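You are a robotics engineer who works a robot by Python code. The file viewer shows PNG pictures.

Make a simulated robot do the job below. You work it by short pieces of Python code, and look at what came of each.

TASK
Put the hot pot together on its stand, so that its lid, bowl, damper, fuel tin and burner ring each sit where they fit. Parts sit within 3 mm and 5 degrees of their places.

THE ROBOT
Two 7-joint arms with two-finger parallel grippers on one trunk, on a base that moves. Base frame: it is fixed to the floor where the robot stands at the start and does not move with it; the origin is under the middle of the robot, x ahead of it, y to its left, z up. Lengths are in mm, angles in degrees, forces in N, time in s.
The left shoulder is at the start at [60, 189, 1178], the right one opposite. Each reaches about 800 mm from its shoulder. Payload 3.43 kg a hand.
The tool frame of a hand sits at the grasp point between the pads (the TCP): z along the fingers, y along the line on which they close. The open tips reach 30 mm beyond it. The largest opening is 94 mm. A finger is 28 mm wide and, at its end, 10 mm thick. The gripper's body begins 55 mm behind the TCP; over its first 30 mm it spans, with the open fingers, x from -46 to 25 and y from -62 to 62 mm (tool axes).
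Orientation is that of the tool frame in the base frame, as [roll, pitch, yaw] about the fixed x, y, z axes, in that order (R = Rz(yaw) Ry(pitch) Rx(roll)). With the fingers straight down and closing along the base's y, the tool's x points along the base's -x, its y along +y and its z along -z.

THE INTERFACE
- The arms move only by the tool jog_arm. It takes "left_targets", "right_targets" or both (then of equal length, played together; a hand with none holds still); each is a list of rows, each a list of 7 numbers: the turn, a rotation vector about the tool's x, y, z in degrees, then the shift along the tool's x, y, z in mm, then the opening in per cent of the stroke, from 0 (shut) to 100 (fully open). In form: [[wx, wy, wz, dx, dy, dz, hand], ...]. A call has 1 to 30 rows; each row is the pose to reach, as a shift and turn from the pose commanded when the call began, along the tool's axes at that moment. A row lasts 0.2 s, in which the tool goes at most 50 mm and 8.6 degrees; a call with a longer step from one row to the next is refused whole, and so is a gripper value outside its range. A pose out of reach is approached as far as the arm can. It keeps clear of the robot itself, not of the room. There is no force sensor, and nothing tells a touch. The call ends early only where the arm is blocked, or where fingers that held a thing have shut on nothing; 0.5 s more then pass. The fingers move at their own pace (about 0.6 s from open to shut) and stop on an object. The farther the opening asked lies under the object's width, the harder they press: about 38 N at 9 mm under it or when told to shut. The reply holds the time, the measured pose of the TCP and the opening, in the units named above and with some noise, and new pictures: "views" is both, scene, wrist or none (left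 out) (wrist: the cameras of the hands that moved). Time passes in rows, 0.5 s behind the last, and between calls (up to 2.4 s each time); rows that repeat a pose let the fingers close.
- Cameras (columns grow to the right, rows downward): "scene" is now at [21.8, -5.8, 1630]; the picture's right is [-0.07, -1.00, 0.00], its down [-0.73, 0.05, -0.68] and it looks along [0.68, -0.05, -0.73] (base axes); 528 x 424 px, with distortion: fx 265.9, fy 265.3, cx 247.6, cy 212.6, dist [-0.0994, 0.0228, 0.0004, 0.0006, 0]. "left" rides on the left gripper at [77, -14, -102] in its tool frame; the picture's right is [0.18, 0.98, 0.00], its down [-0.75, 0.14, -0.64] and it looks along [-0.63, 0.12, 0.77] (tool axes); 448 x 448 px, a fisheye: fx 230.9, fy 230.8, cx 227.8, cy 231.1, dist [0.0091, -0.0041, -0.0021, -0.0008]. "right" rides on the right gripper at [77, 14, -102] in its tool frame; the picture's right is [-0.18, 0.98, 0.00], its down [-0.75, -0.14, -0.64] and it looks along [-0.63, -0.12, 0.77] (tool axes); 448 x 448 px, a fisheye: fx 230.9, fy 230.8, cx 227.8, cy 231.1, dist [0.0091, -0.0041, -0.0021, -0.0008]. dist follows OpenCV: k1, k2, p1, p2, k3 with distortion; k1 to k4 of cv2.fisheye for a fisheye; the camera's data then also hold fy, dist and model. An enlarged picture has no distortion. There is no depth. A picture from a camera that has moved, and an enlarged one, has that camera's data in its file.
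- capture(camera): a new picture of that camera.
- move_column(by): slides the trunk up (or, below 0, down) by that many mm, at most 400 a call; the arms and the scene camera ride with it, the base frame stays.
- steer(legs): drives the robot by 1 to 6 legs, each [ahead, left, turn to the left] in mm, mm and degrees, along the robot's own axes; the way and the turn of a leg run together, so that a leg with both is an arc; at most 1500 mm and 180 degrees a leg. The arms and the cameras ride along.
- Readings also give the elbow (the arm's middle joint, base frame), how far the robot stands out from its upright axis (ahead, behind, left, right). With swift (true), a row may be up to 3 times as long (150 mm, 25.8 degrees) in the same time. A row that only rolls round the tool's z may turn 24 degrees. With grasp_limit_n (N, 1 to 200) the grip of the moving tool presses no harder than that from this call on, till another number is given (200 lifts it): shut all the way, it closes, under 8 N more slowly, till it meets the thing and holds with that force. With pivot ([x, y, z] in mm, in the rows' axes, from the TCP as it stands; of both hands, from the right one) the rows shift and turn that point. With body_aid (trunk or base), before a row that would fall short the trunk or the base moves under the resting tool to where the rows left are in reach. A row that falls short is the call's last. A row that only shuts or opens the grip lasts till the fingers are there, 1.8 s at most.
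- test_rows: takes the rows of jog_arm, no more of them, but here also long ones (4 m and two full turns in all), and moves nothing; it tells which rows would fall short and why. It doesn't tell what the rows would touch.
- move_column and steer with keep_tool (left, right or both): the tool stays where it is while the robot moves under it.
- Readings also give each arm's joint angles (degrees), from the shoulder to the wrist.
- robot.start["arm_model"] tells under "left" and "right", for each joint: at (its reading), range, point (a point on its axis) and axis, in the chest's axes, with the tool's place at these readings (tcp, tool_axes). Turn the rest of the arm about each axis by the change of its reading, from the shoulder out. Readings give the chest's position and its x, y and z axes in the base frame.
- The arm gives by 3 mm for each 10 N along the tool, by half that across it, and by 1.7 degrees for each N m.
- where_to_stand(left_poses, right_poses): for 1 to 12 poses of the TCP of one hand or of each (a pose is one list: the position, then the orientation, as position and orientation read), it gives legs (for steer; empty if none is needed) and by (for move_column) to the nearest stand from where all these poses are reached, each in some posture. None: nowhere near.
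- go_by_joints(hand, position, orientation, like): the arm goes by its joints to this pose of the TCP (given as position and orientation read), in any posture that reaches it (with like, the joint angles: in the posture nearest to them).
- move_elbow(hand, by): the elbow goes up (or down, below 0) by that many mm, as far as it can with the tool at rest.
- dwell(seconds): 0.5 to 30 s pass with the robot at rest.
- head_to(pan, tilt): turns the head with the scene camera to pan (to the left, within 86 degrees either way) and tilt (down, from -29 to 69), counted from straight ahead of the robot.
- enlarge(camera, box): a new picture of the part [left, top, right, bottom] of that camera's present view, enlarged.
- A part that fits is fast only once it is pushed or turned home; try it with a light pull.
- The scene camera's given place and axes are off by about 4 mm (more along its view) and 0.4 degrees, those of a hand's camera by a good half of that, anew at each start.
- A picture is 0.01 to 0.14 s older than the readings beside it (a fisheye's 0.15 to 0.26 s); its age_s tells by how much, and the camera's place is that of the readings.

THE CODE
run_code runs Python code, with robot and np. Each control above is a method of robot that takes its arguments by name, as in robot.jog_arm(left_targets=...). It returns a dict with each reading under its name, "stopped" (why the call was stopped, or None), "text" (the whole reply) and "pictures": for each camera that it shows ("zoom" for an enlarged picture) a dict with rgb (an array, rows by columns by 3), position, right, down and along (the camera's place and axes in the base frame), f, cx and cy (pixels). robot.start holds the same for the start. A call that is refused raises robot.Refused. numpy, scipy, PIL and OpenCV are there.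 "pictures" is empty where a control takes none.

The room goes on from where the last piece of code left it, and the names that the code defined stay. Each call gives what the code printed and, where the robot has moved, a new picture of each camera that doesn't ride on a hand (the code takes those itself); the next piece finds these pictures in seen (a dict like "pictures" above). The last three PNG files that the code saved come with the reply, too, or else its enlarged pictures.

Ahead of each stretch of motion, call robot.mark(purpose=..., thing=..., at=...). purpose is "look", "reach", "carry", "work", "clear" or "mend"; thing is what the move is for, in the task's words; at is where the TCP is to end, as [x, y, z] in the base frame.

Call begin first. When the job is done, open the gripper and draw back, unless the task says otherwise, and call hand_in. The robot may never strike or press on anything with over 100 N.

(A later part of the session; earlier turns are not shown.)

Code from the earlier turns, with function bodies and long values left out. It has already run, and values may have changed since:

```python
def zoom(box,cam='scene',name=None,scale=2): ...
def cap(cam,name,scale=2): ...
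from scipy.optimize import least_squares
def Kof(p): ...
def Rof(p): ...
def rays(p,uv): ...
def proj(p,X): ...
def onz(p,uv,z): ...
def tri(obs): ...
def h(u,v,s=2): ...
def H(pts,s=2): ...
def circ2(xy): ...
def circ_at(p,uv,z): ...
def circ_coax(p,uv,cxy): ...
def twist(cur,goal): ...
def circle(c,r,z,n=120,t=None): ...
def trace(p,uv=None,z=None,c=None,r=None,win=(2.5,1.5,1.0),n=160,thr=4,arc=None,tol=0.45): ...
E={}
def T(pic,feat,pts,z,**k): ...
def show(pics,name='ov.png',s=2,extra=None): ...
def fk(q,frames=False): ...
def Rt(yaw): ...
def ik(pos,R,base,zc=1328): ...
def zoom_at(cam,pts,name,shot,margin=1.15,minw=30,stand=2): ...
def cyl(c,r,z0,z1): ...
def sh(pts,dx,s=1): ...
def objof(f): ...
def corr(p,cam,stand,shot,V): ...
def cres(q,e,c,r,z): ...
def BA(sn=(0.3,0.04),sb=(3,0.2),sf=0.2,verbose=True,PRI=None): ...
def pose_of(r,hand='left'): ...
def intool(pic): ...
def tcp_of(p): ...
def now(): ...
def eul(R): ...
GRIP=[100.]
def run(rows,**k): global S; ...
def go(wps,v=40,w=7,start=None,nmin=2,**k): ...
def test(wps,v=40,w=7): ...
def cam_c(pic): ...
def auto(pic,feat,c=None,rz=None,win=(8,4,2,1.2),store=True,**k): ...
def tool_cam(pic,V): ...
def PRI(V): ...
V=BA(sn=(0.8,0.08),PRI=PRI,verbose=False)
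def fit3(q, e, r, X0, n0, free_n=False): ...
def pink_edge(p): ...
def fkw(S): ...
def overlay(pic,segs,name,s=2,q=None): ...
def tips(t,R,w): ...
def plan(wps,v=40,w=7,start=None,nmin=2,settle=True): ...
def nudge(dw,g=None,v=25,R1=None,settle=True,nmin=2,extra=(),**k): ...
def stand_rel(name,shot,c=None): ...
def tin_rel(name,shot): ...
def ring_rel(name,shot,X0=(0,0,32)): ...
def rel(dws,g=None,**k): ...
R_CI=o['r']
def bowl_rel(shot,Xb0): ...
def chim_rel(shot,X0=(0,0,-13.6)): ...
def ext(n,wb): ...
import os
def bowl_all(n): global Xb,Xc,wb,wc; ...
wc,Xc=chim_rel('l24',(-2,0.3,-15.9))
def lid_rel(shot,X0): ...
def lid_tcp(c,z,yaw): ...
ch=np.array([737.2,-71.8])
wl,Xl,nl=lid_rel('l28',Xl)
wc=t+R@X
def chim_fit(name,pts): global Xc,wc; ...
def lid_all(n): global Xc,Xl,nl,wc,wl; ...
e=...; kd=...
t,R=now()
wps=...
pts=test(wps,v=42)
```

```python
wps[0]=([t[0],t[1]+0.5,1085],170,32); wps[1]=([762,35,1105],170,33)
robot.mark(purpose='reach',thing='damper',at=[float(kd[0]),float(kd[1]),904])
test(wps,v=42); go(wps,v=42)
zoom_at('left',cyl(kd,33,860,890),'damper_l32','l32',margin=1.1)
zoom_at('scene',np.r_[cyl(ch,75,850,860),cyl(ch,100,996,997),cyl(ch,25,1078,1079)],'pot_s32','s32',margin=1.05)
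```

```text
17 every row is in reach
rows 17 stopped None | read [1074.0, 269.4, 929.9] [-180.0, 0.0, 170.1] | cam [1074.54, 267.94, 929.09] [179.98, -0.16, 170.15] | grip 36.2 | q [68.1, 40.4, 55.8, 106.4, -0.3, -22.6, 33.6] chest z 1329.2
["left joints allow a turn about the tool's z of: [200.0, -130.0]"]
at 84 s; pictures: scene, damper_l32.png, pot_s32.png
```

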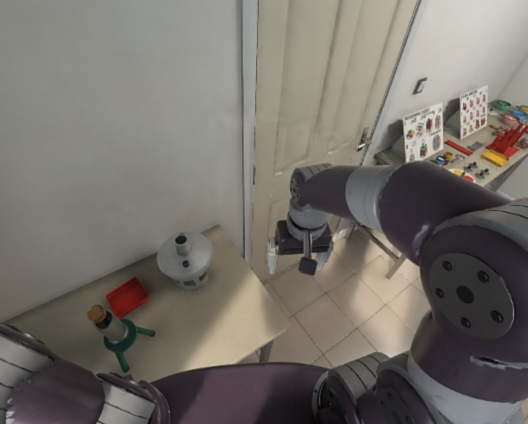

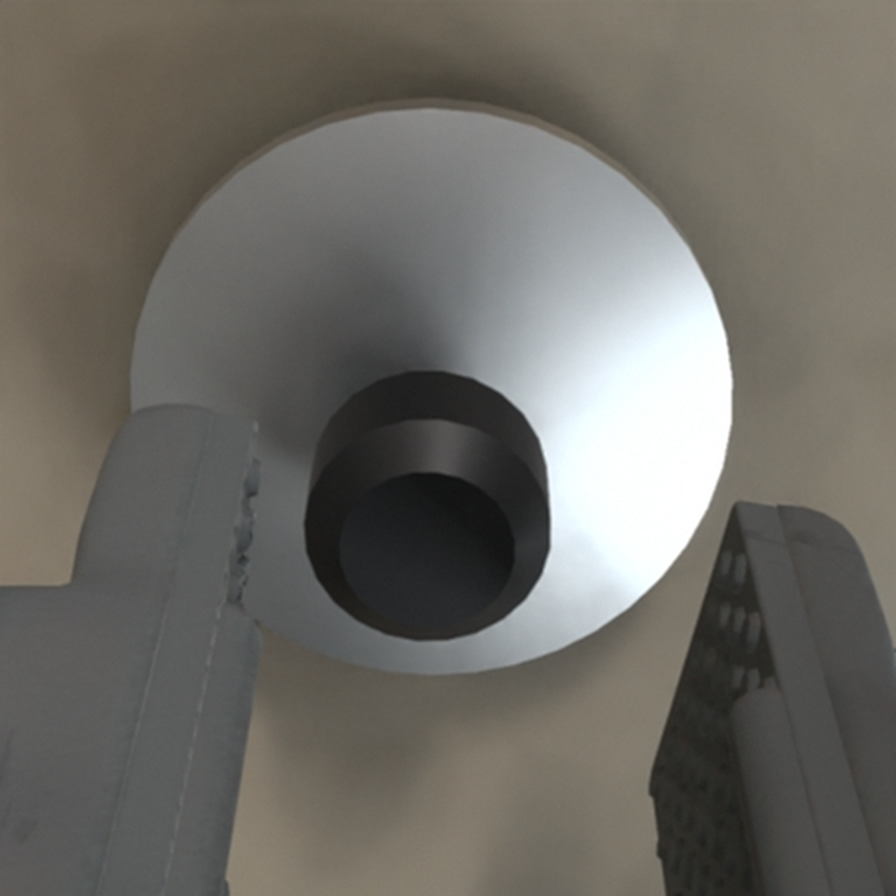

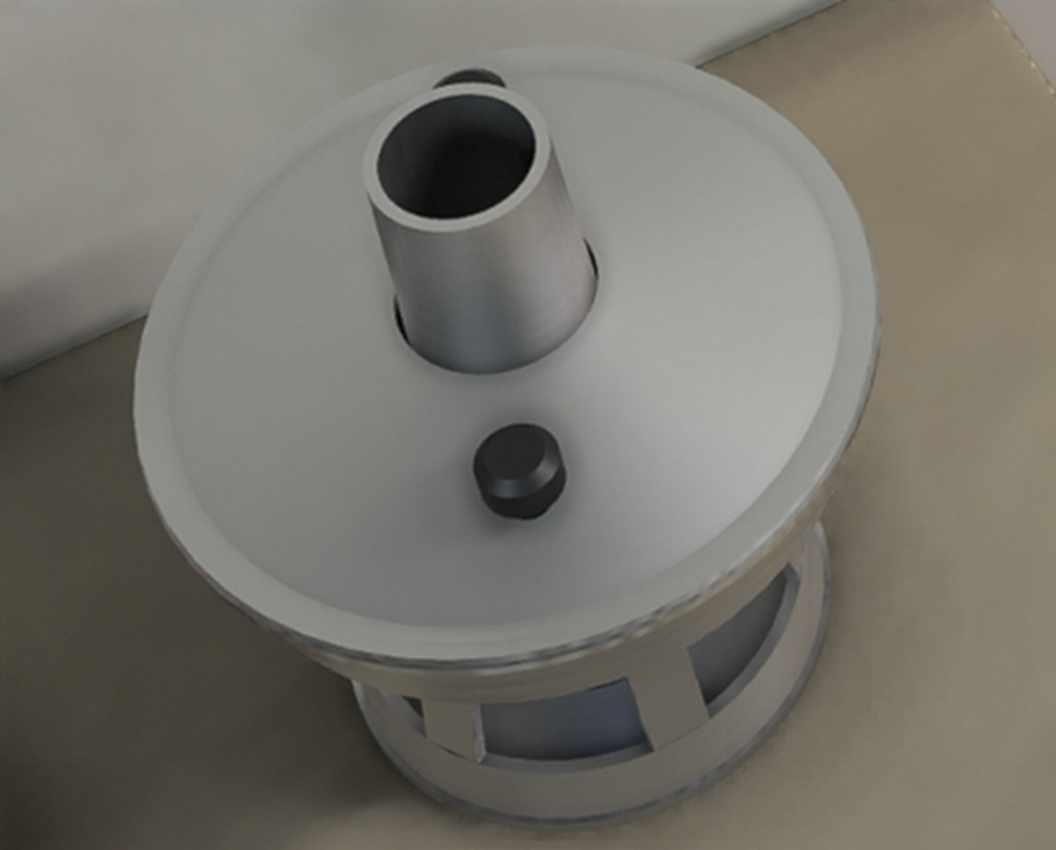

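```python
t,R=now(); dn=R.T@[0,0,-1]
o=trace(cam_c('damper_l32'),H([(130,380),(733,390),(430,108),(432,674)]),865,tol=0.7)
Xd,n,rms=fit3(tool_cam('damper_l32',V),o['e'],29.5,[0,0,64],dn); Wd=t+R@Xd; print(Xd,Wd,rms,o['n'])
q=cam_c('damper_l32')
print('top',circ_coax(q,H([(340,550),(515,552),(428,472),(428,626)]),Wd[:2]))
e_,z1,r1,_=circ_coax(q,H([(304,528),(551,528),(428,419),(428,640)]),Wd[:2]); print('shoulder',e_,z1,r1)
if rms<0.15 and abs(r1-11)<0.4 and abs(z1-885)<4:
    robot.mark(purpose='reach',thing='damper',at=[float(Wd[0]),float(Wd[1]),float(z1+19)])
    nudge(np.r_[Wd[:2],z1+19]-t,g=38,v=18,extra=[0],grasp_limit_n=7)
    def damper_rel(shot,X0):
        t,R=now(); w=t+R@np.array(X0,float); name='damper_'+shot; zoom_at('left',cyl(w,34,w[2]-15,w[2]+10),name,shot,margin=1.05)
        o=trace(cam_c(name),None,w[2],w[:2],29.5,win=(8,5,3,2,1.2),tol=0.7); E[(name,'x')]=o; show([name],'o1.png'); E.pop((name,'x'))
        X,n,rms=fit3(tool_cam(name,V),o['e'],29.5,X0,[0,0,1],True); print('damper',np.round(t+R@X,2).tolist(),'tool',np.round(X,2).tolist(),'tilt',np.degrees((R@n)[:2]),o['n'],round(rms,3)); return t+R@X,X
    wd,Xd=damper_rel('l33',[0,0,z1+19-Wd[2]])
```

```text
[-0.7 -3.7 66. ] [1074.4  264.2  863.1] 0.04241174434181207 136
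top (np.float64(0.06790281160830079), np.float64(889.0), np.float64(7.619986917948942), array([1074.4,  264.3]))
shoulder 0.020936214024056935 886.0 10.955344804613475
rows 6 stopped None | read [1074.6, 264.5, 905.2] [179.9, 0.0, 170.1] | cam [1074.74, 265.16, 905.49] [179.93, -0.17, 170.25] | grip 20.9 | q [67.3, 45.7, 55.9, 101.2, -0.1, -22.8, 34.3] chest z 1329.1
["left joints allow a turn about the tool's z of: [200.0, -130.0]"]
damper [1074.12, 265.0, 863.92] tool [0.46, -0.31, 41.58] tilt [-0.4  0.2] 103 0.035
at 87 s; pictures: scene, damper_l33.png, o1.png
```

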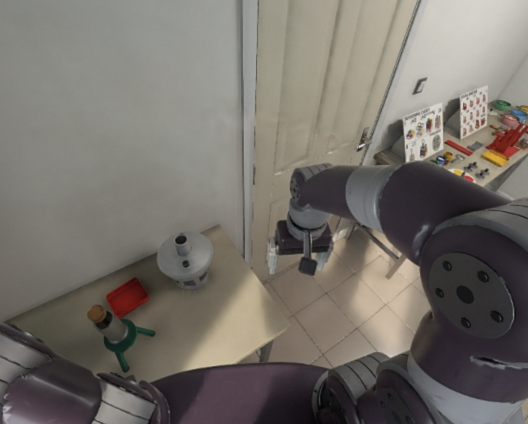

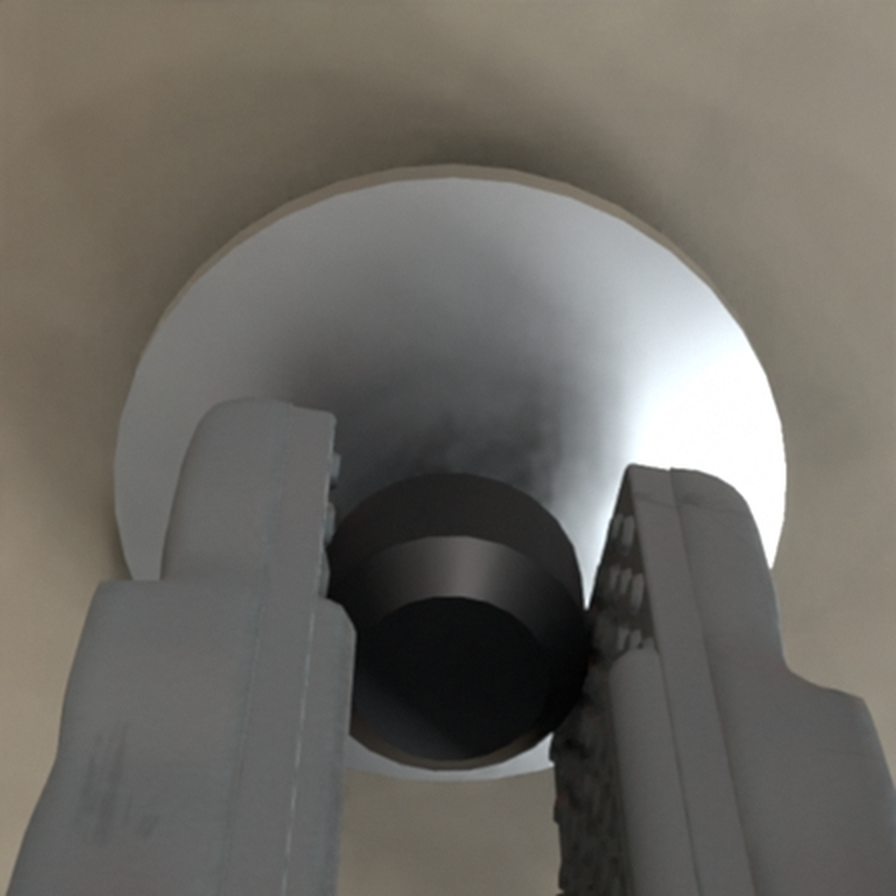

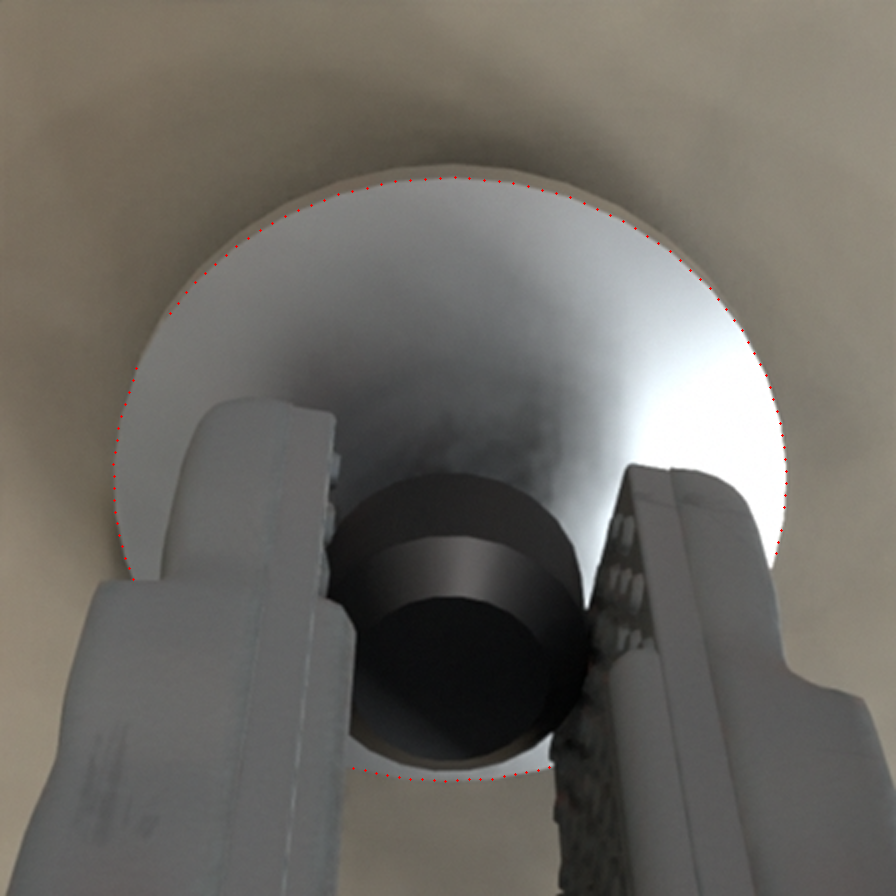

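```python
t,R=now()
robot.mark(purpose='carry',thing='damper',at=[738,-72,1122.6])
YD=160; tgt=np.r_[737.4,-72.3,1078+3+18]-Rt(YD)@Xd
wps=[([t[0]-8,t[1],945],170,0),([960,243,990],168,0),([860,155,1075],165,0),([775,20,1155],161,0),([tgt[0]+1,tgt[1]+4,1160],YD,0),(tgt,YD,0)]
pts=test(wps,v=40); print(pts,np.linalg.norm(pts[:,:2]-V['c_press'],axis=1).min())
rows,_=plan(wps,v=40)
if 'every row' in robot.test_rows(left_targets=rows)['text']:
    run(rows,grasp_limit_n=14)
    t,R=now()
    wl,Xl,nl=lid_rel('l34',(np.r_[737.3,-72.5,999]-t)@R); os.replace('o1.png','o2.png')
    wd,Xd=damper_rel('l34',Xd); print('chim-damper',wl+[0.2,0.3,78.7]-wd)
    zoom_at('right',cyl(ch,34,1065,1105),'d_r34','r34',margin=1.05,minw=20)
    os.remove('lid_l34.png');os.remove('damper_l34.png')
```

```text
20 every row is in reach
[[1073.5  265.2  920.6]
 [1064.   265.   949.1]
 [1031.1  260.2  966.4]
 [ 995.3  252.9  976.6]
 [ 961.   243.4  989.4]
 [ 932.3  228.3 1009. ]
 [ 907.9  208.1 1029.8]
 [ 885.9  185.2 1050.5]
 [ 864.9  160.8 1070.5]
 [ 844.5  135.7 1090.3]
 [ 826.1  109.8 1111. ]
 [ 808.7   82.3 1130.5]
 [ 791.7   52.4 1146.4]
 [ 774.8   19.7 1155. ]
 [ 759.4  -14.9 1157.7]
 [ 746.7  -46.5 1159.3]
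 [ 738.7  -69.2 1158.9]
 [ 738.   -71.7 1145.9]
 [ 737.9  -72.1 1141.3]
 [ 737.9  -72.2 1140.6]] 147.46668859074765
rows 20 stopped None | read [735.9, -71.5, 1141.7] [-179.7, 0.2, 160.1] | cam [736.25, -71.06, 1139.7] [-179.89, 0.09, 160.0] | grip 20.8 | q [-2.2, 52.4, 1.9, 75.1, -0.1, 50.3, 93.6] chest z 1330.5
["left joints allow a turn about the tool's z of: [260.0, -80.0]"]
lid [737.62, -73.19, 997.27] tool [-1.79, -1.26, 142.44] tilt [-0.13, -0.19] in tool [0.14, -0.12] 121 0.116
damper [735.89, -71.35, 1097.8] tool [0.31, -0.31, 41.9] tilt [-0.1 -0. ] 86 0.035
chim-damper [  1.9  -1.5 -21.8]
at 92 s; pictures: scene, o2.png, o1.png, d_r34.png
```

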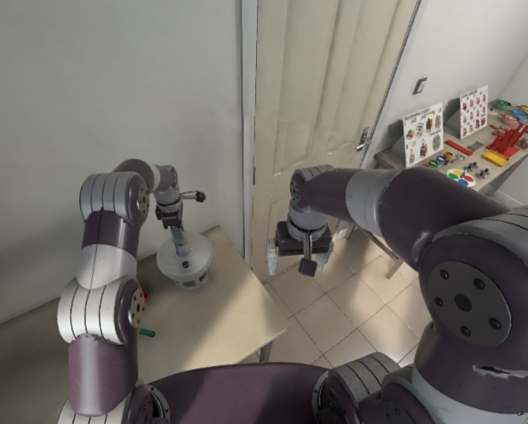

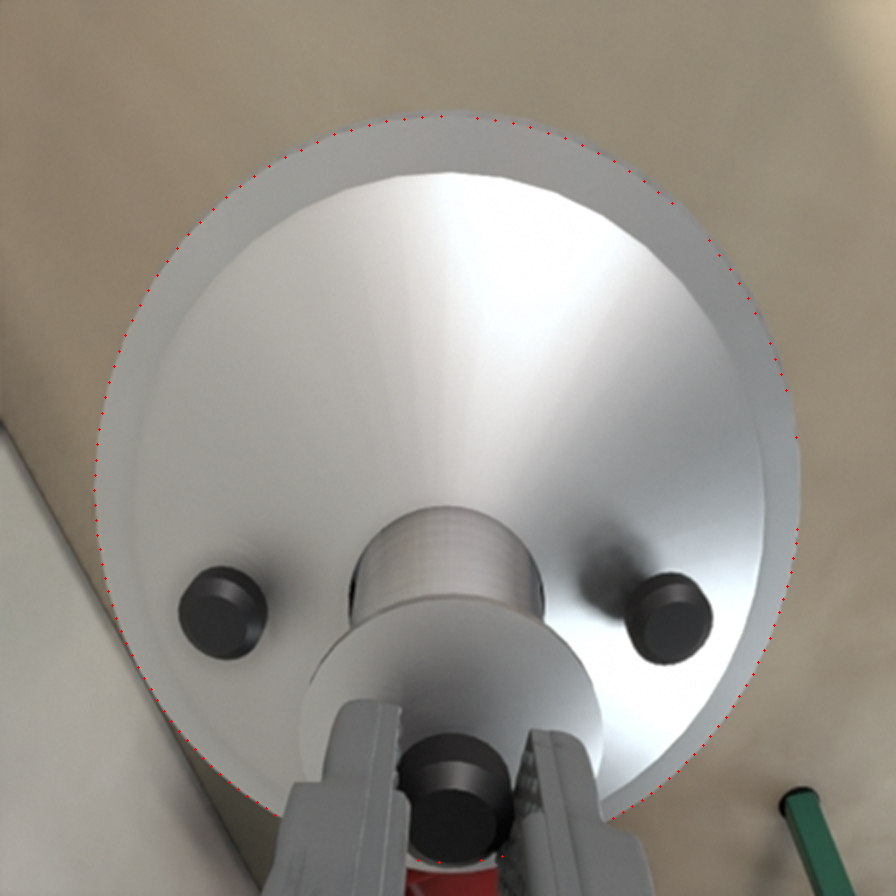

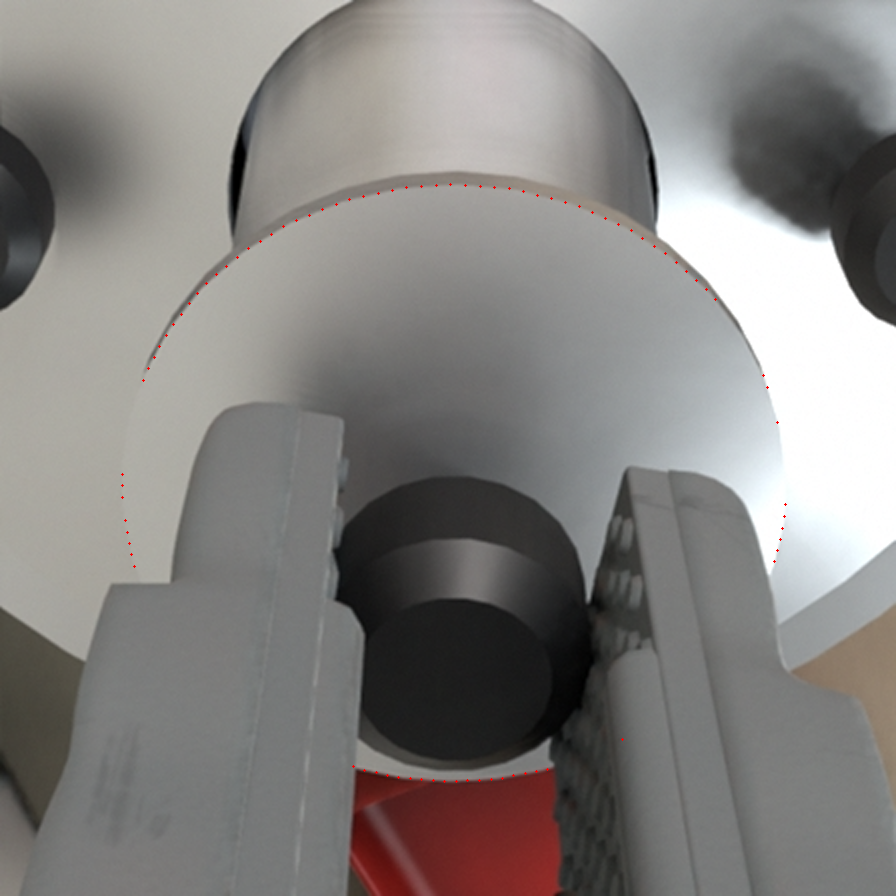

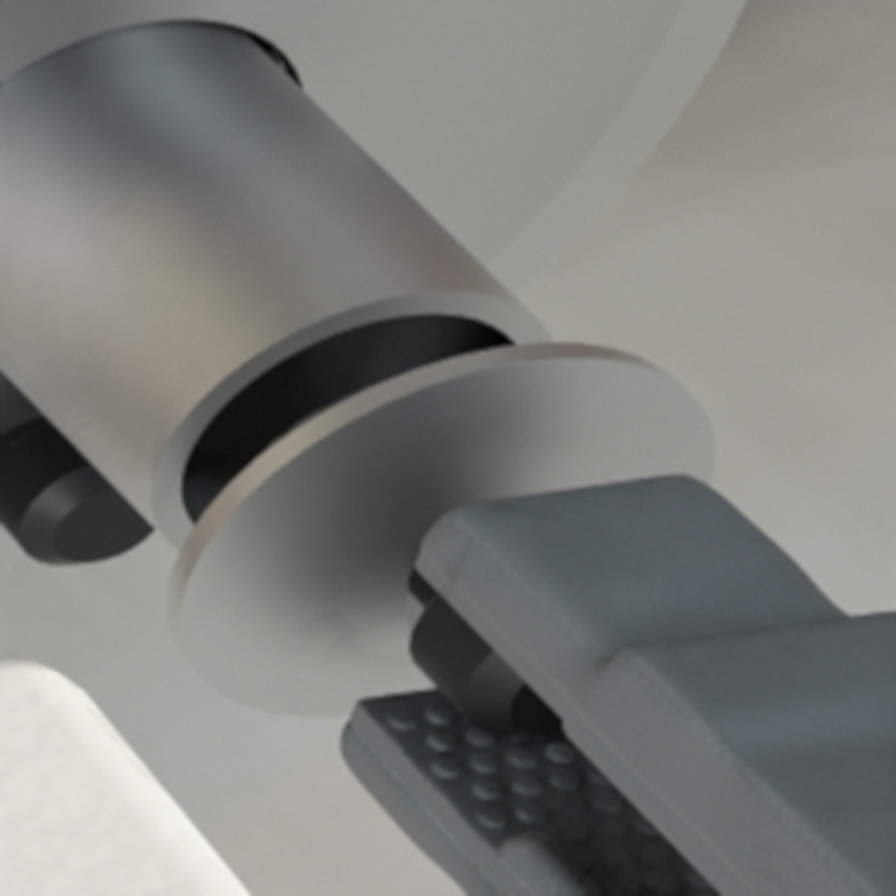

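```python
rel([(0.5,-0.9,-1.5),(0.9,-1.5,-4),(0.9,-1.5,-5.7),(0.9,-1.5,-6)])
def damper_all(n):
    global wl,Xl,nl,wd,Xd
    t,R=now()
    wl,Xl,nl=lid_rel('l%d'%n,(wl-t)@R); os.replace('o1.png','o2.png')
    wd,Xd=damper_rel('l%d'%n,Xd); d=wl+[0.2,0.3,78.7]-wd; print('chim-damper',d)
    os.remove('lid_l%d.png'%n);os.remove('damper_l%d.png'%n); os.remove('o2.png')
    for cam in ('scene','right'):
        nm='d_%s%d'%(cam[0],n); zoom_at(cam,cyl(ch,34,1065,1105),nm,cam[0]+str(n),margin=1.05,minw=20)
    return d
d=damper_all(35)
for nm in ('d_s35','d_r35'):
    o1=trace(cam_c(nm),None,1078,ch,R_CI,win=(10,5,3,1.5),arc=[(50,160)]); o2=trace(cam_c(nm),None,1078-d[2],ch,29.5,win=(4,2,1.2),thr=2)
    f=lambda o,r,z: least_squares(lambda c:np.linalg.norm(onz(cam_c(nm),o['e'],z)[:,:2]-c,axis=1)-r,o['c']).x
    print(nm,o1['n'],round(o1['r'],1),o2['n'],round(o2['r'],1),f(o1,R_CI,1078)-f(o2,29.5,1078-d[2]))
```

```text
rows 4 stopped None | read [737.9, -72.5, 1136.2] [-179.8, 0.2, 160.1] | cam [739.3, -72.42, 1135.63] [-179.92, 0.11, 160.0] | grip 20.8 | q [-1.8, 53.1, 2.1, 74.7, -0.1, 49.8, 93.2] chest z 1330.5
["left joints allow a turn about the tool's z of: [260.0, -80.0]"]
lid [737.48, -73.11, 998.44] tool [1.75, -1.1, 137.19] tilt [-0.0, -0.17] in tool [0.06, -0.08] 118 0.106
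damper [739.03, -72.71, 1093.57] tool [0.24, -0.31, 42.07] tilt [ 0.1 -0.1] 96 0.033
chim-damper [ -1.4  -0.1 -16.4]
d_s35 40 30.2 91 29.4 [-4.3  0.3]
d_r35 48 19.8 12 29.6 [ 1.1 -1.3]
at 93 s; pictures: scene, o1.png, d_s35.png, d_r35.png
```

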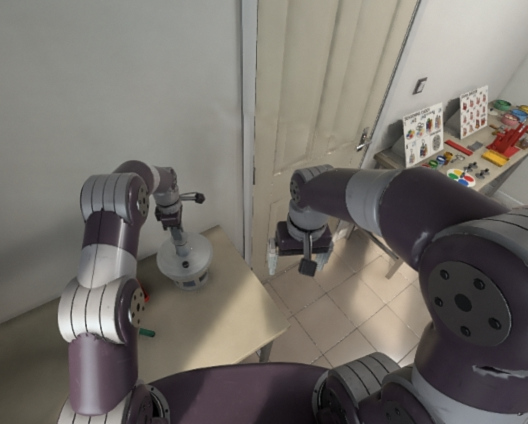

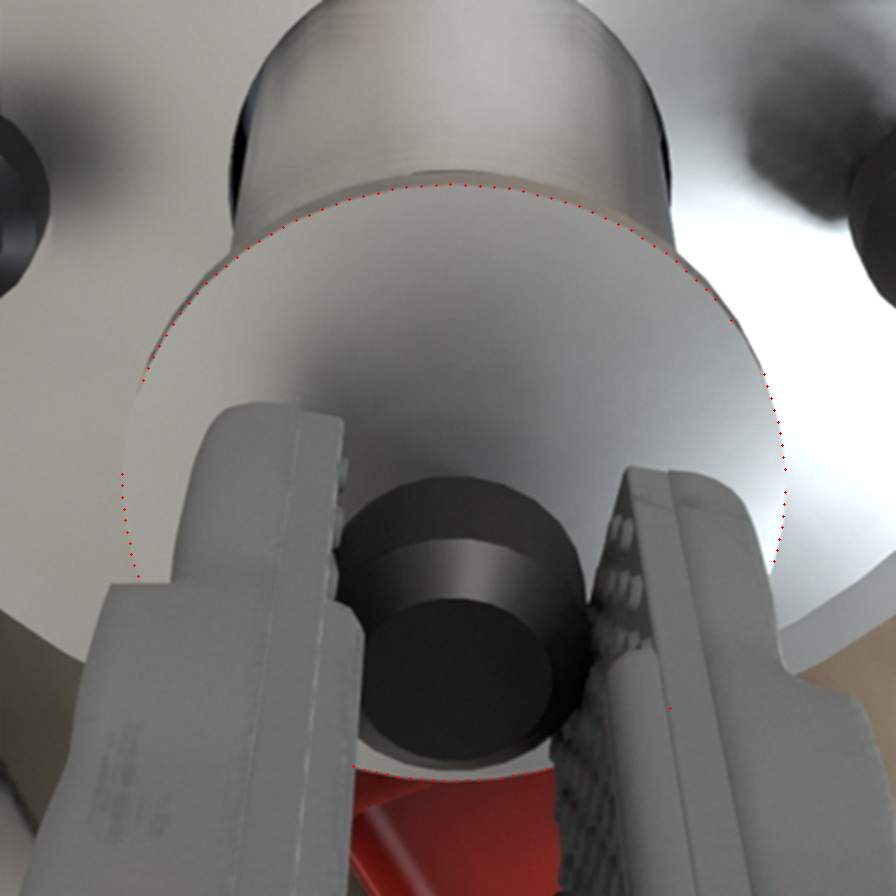

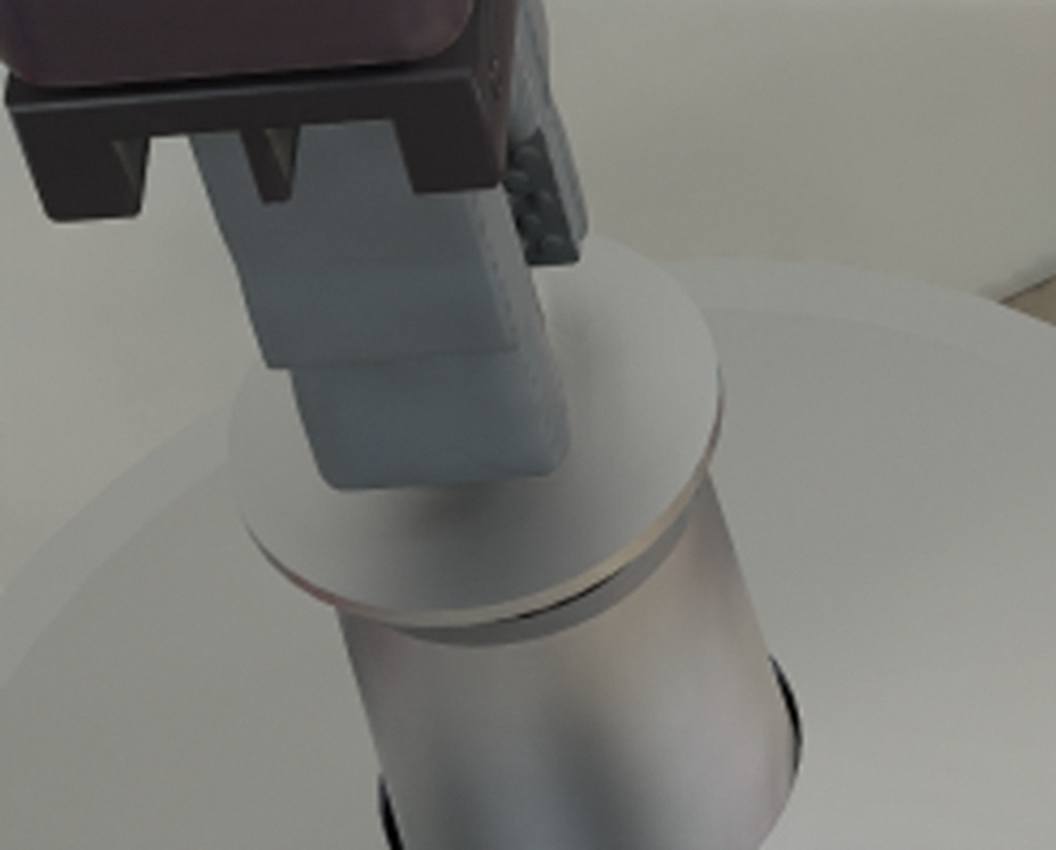

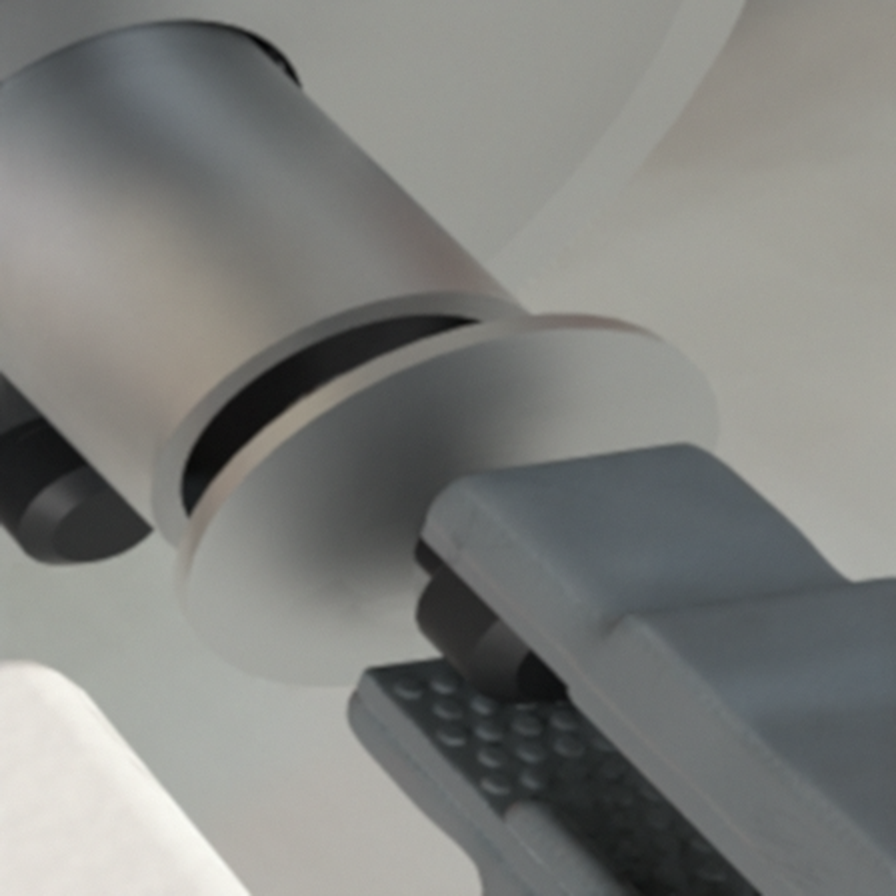

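```python
def cfix(nm,e,r,z): 
    return least_squares(lambda c:np.linalg.norm(onz(cam_c(nm),e,z)[:,:2]-c,axis=1)-r,ch).x
o=trace(cam_c('pot_s32'),H([(376,168),(536,143),(467,94),(443,219)]),1078); print('scene chim earlier',o['c'],o['r'])
print('scene chim now',cfix('d_s35',H([(410,636),(470,646),(560,630),(640,580),(680,530)]),23.5,1078))
o2=trace(cam_c('d_s35'),H([(229,460),(718,375),(440,612),(640,255),(620,552)]),1094.4,thr=2); print('scene damper',o2['c'],o2['r'],o2['n'])
print('right chim',cfix('d_r35',H([(182,490),(220,417),(300,353),(430,315),(470,319)]),R_CI,1078))
print('right damper',cfix('d_r35',H([(187,595),(240,478),(380,378),(580,330),(719,420),(330,686)]),29.5,1094.4))
```

```text
scene chim earlier [737.  -71.4] 19.82525346068862
scene chim now [737.5 -71.6]
scene damper [738.3 -71.2] 29.439352277313578 90
right chim [738.7 -72.9]
right damper [739.8 -72.7]
at 93 s; pictures: none, as the robot has not moved
```

```python
rel([(-0.7,-0.1,-0.8),(-0.85,-0.15,-3),(-0.85,-0.15,-6),(-0.85,-0.15,-9.5),(-0.85,-0.15,-12.5),(-0.85,-0.15,-14.2),(-0.85,-0.15,-14.6)])
d=damper_all(36)
```

```text
rows 7 stopped None | read [737.1, -72.8, 1123.1] [-179.7, 0.2, 160.1] | cam [736.09, -73.08, 1123.18] [-179.96, 0.14, 160.07] | grip 20.8 | q [-2.0, 54.6, 2.6, 73.9, -0.1, 48.7, 93.4] chest z 1331.1
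["left joints allow a turn about the tool's z of: [260.0, -80.0]"]
lid [735.95, -73.77, 999.46] tool [0.2, -0.62, 123.72] tilt [0.14, -0.08] in tool [-0.02, 0.01] 121 0.107
damper [735.91, -73.32, 1080.98] tool [0.2, -0.26, 42.2] tilt [0.2 0.1] 79 0.033
chim-damper [ 0.2 -0.2 -2.8]
at 95 s; pictures: scene, o1.png, d_s36.png, d_r36.png
```

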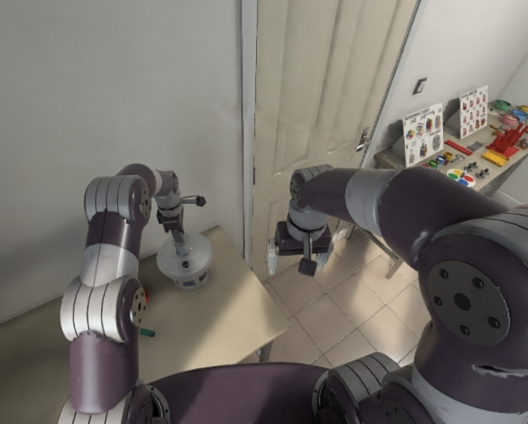

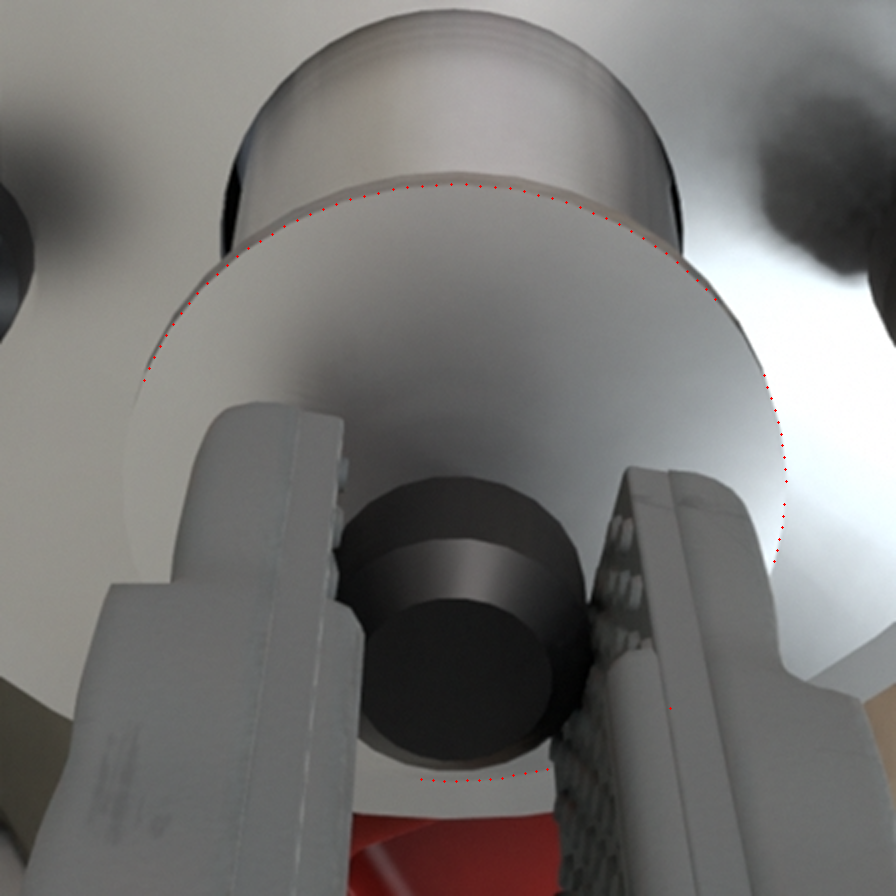

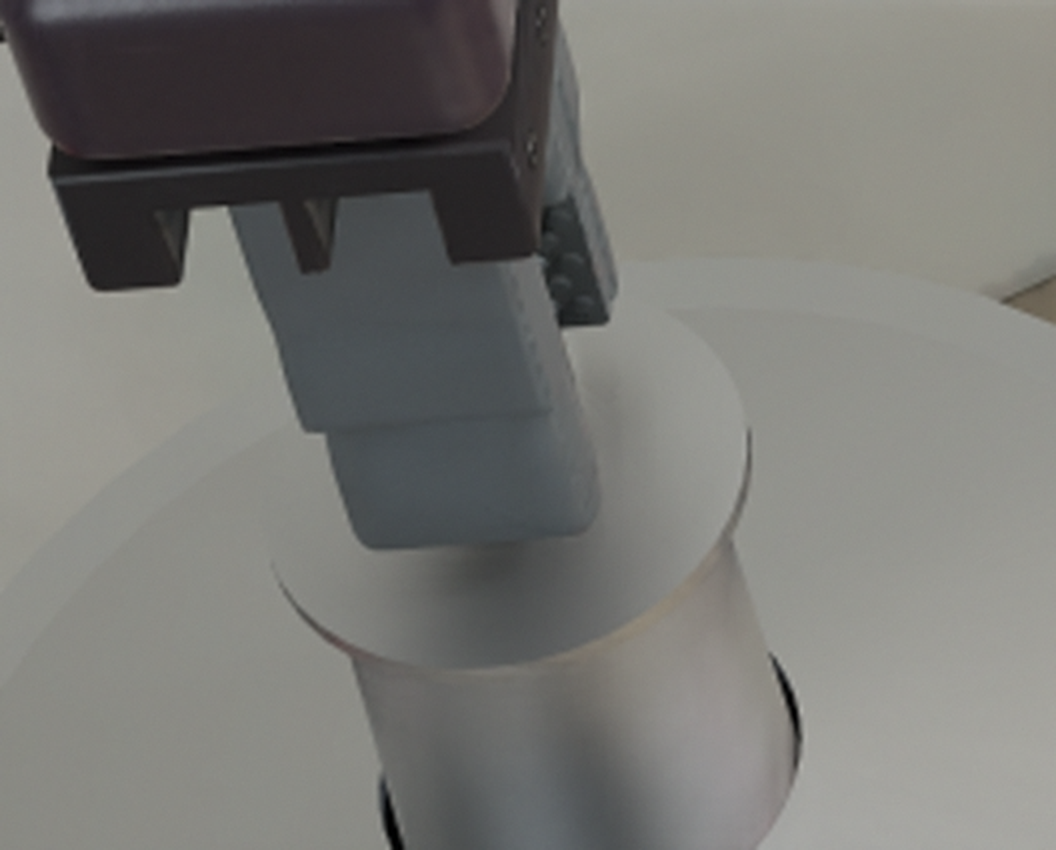

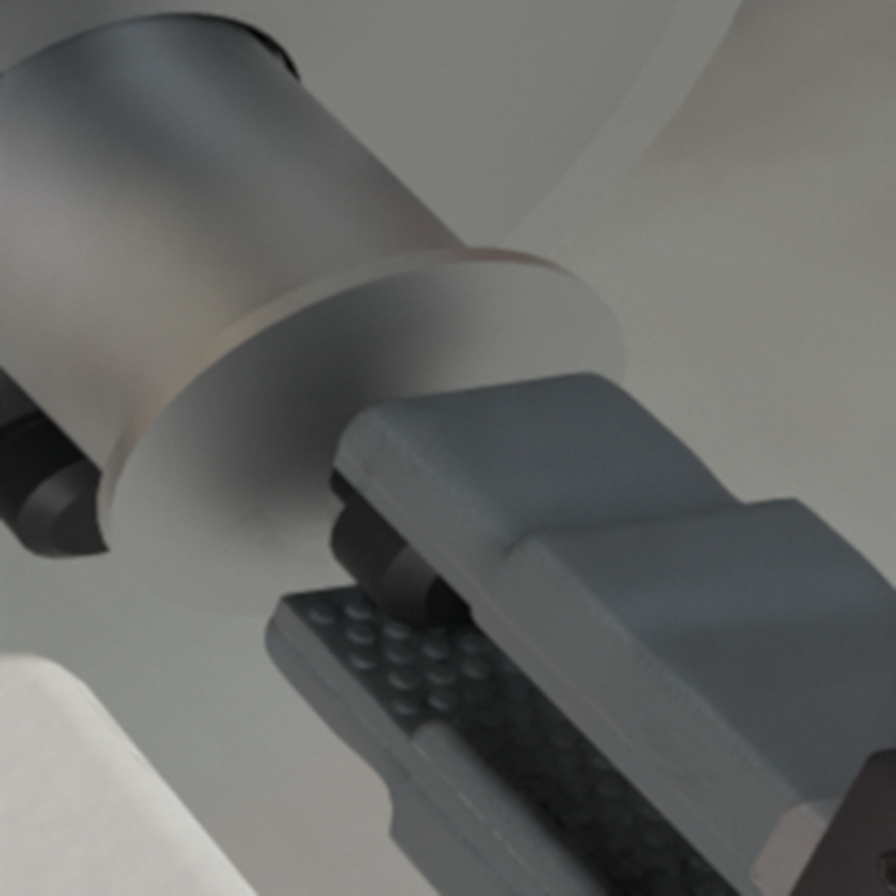

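```python
robot.mark(purpose='clear',thing='damper',at=[810,70,1240])
t,R=now(); GRIP[0]=55
rows,pts=plan([([t[0],t[1]+1,1152],160,75),([765,-10,1200],155,100),([810,70,1240],145,100)],v=35)
rows=[[0,0,0,0,0,0,55.]]+rows
tx=robot.test_rows(left_targets=rows)['text']; print(tx)
if 'every row' in tx:
    run(rows,grasp_limit_n=200)
    allp=np.r_[cyl(ch,75,850,860),cyl(ch,100,996,997),cyl(ch,30,1078,1108)]
    for cam in ('left','right','scene'): zoom_at(cam,allp,'fin_'+cam,cam[0]+'37',margin=1.05)
```

```text
every row is in reach
rows 11 stopped None | read [812.5, 70.6, 1237.6] [-179.7, 0.1, 144.8] | cam [813.84, 69.99, 1238.13] [-179.9, 0.04, 144.94] | grip 93.1 | q [0.2, 14.9, 8.7, 113.0, 0.0, 43.2, 76.0] chest z 1331.0
["left joints allow a turn about the tool's z of: [250.0, -90.0]"]
at 97 s; pictures: scene, fin_left.png, fin_right.png, fin_scene.png
```

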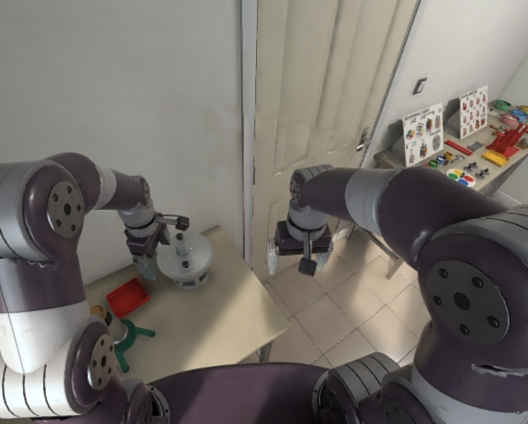

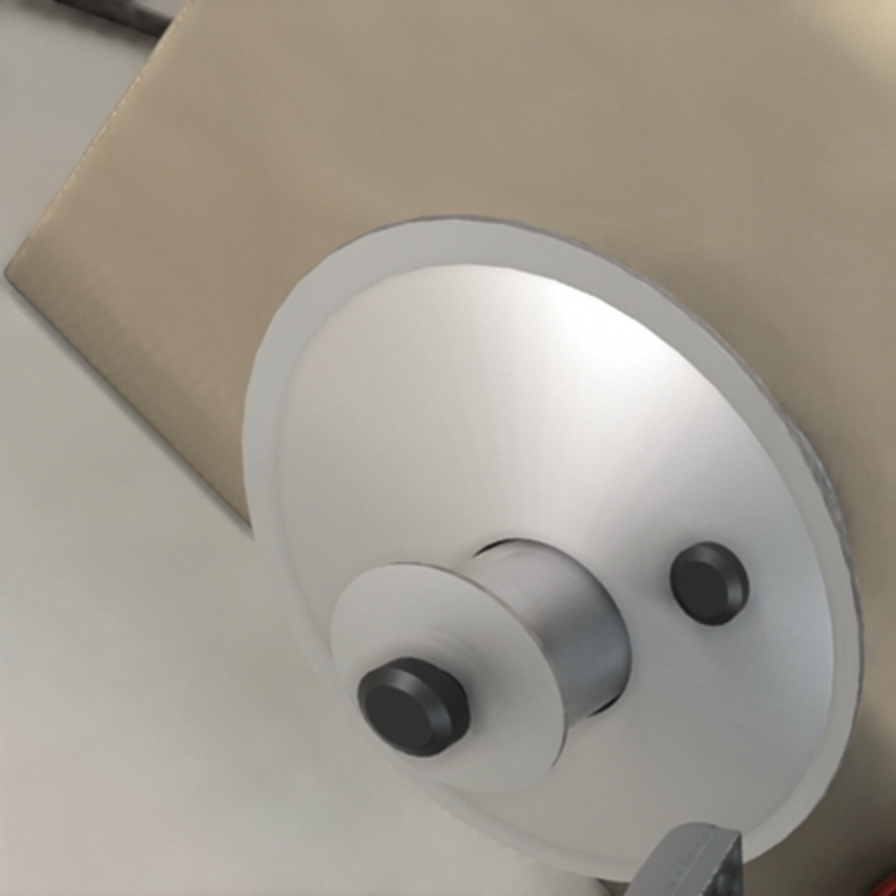

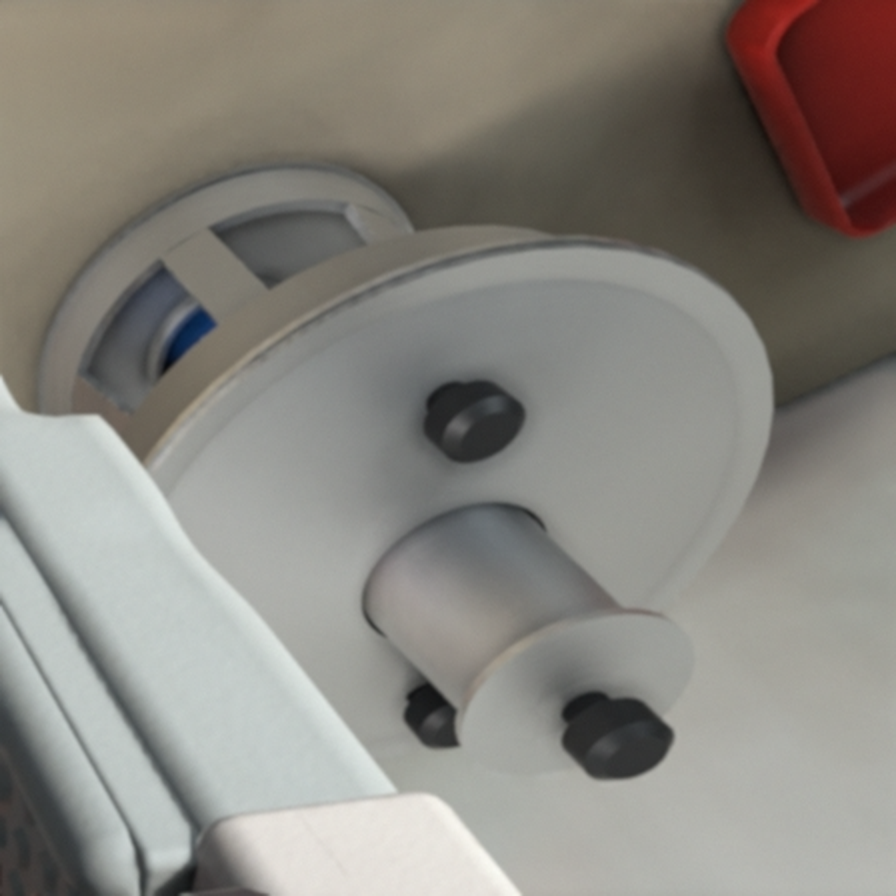

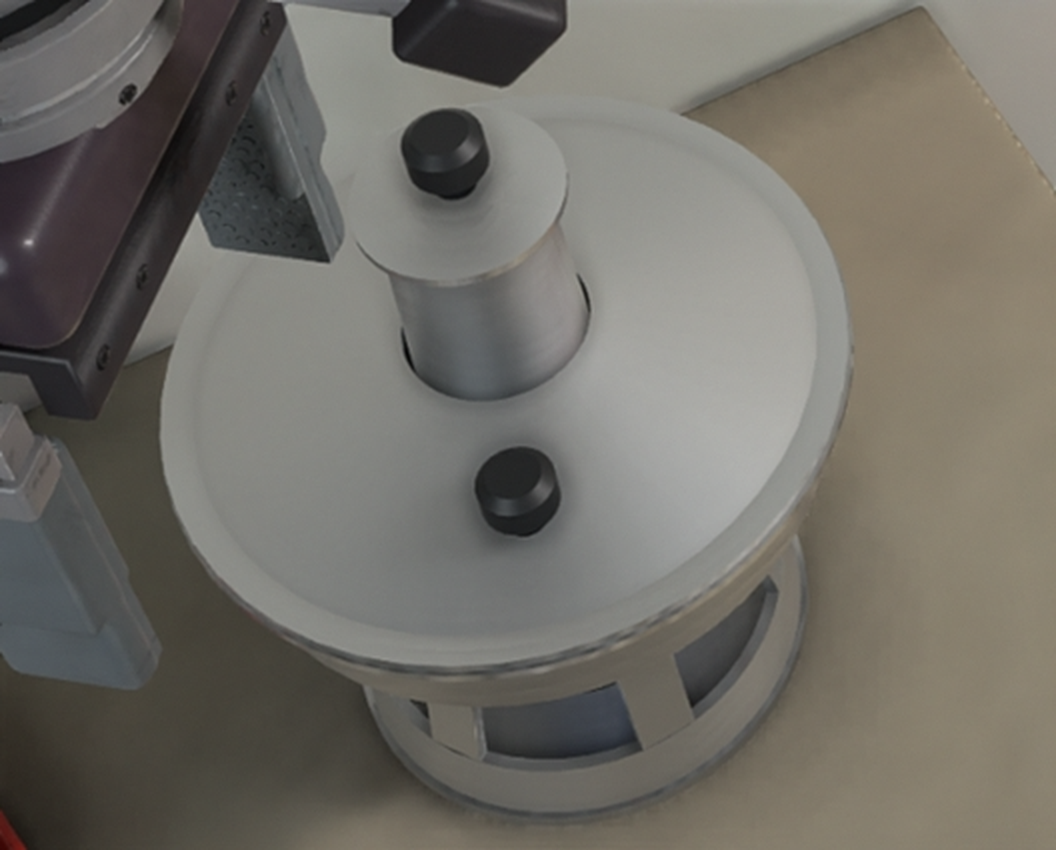

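```python
print('damper knob',tri([(cam_c('fin_left'),h(397,712)),(cam_c('fin_right'),h(626,753)),(cam_c('fin_scene'),h(441,132))]),'expected z 1107')
print('lid knob',tri([(cam_c('fin_left'),h(700,587)),(cam_c('fin_right'),h(482,437)),(cam_c('fin_scene'),h(513,473))]),'expected',[748,-13.5,1028.5])
auto('fin_scene','stand_base',c=[737.1,-70.5],win=(1.5,1.0),store=False,thr=3,arc=[(10,190)])
cap('left','left37');
```

```text
damper knob (array([ 737.7,  -73.7, 1103.7]), [1.1, 0.4, 1.4]) expected z 1107
lid knob (array([ 748.7,  -14.7, 1027.4]), [1.5, 0.5, 1.0]) expected [748, -13.5, 1028.5]
fin_scene stand_base [737.2, -70.28] r 71.88 ( 71.8 ) n 61
at 97 s; pictures: left37.png
```

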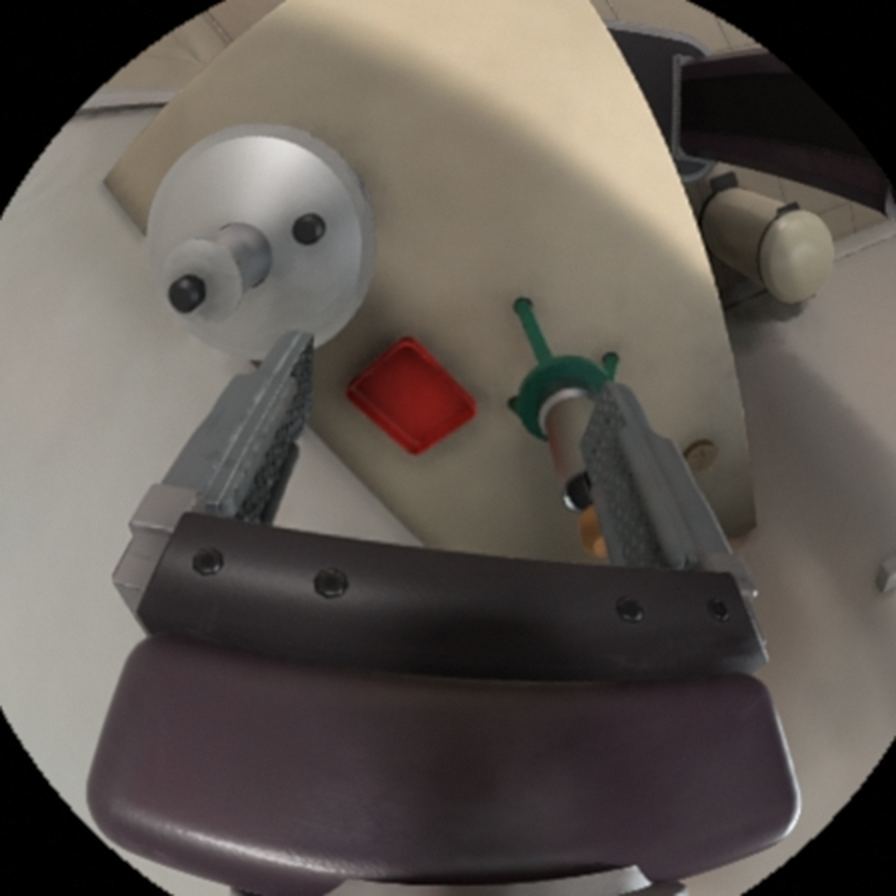

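```python
q=cam_c('fin_left')
o=trace(q,H([(242,440),(455,220),(858,660),(640,283),(790,440),(780,845)]),999,thr=2); Wl,n1,r1=fit3(q,o['e'],V['f_lid_rim'][0],[737,-73,999],[0,0,1],True)
o2=trace(q,H([(332,635),(400,565),(564,715),(510,615),(490,795)]),1081,thr=2); Wd,n2,r2=fit3(q,o2['e'],29.5,[737,-73,1081],[0,0,1],True)
print(Wl,np.degrees(n1[:2]),o['n'],r1); print(Wd,np.degrees(n2[:2]),o2['n'],r2); print('damper-lid',Wd-Wl,'expected z 81.7')
```

```text
[740.4 -72.3 998.9] [-0.  -0.1] 121 0.13798245048196306
[ 739.9  -72.8 1079.5] [0.  0.1] 134 0.08222227154693797
damper-lid [-0.4 -0.6 80.7] expected z 81.7
at 97 s; pictures: none, as the robot has not moved
```

Request:
hand_in()

```text
Handed in.
```

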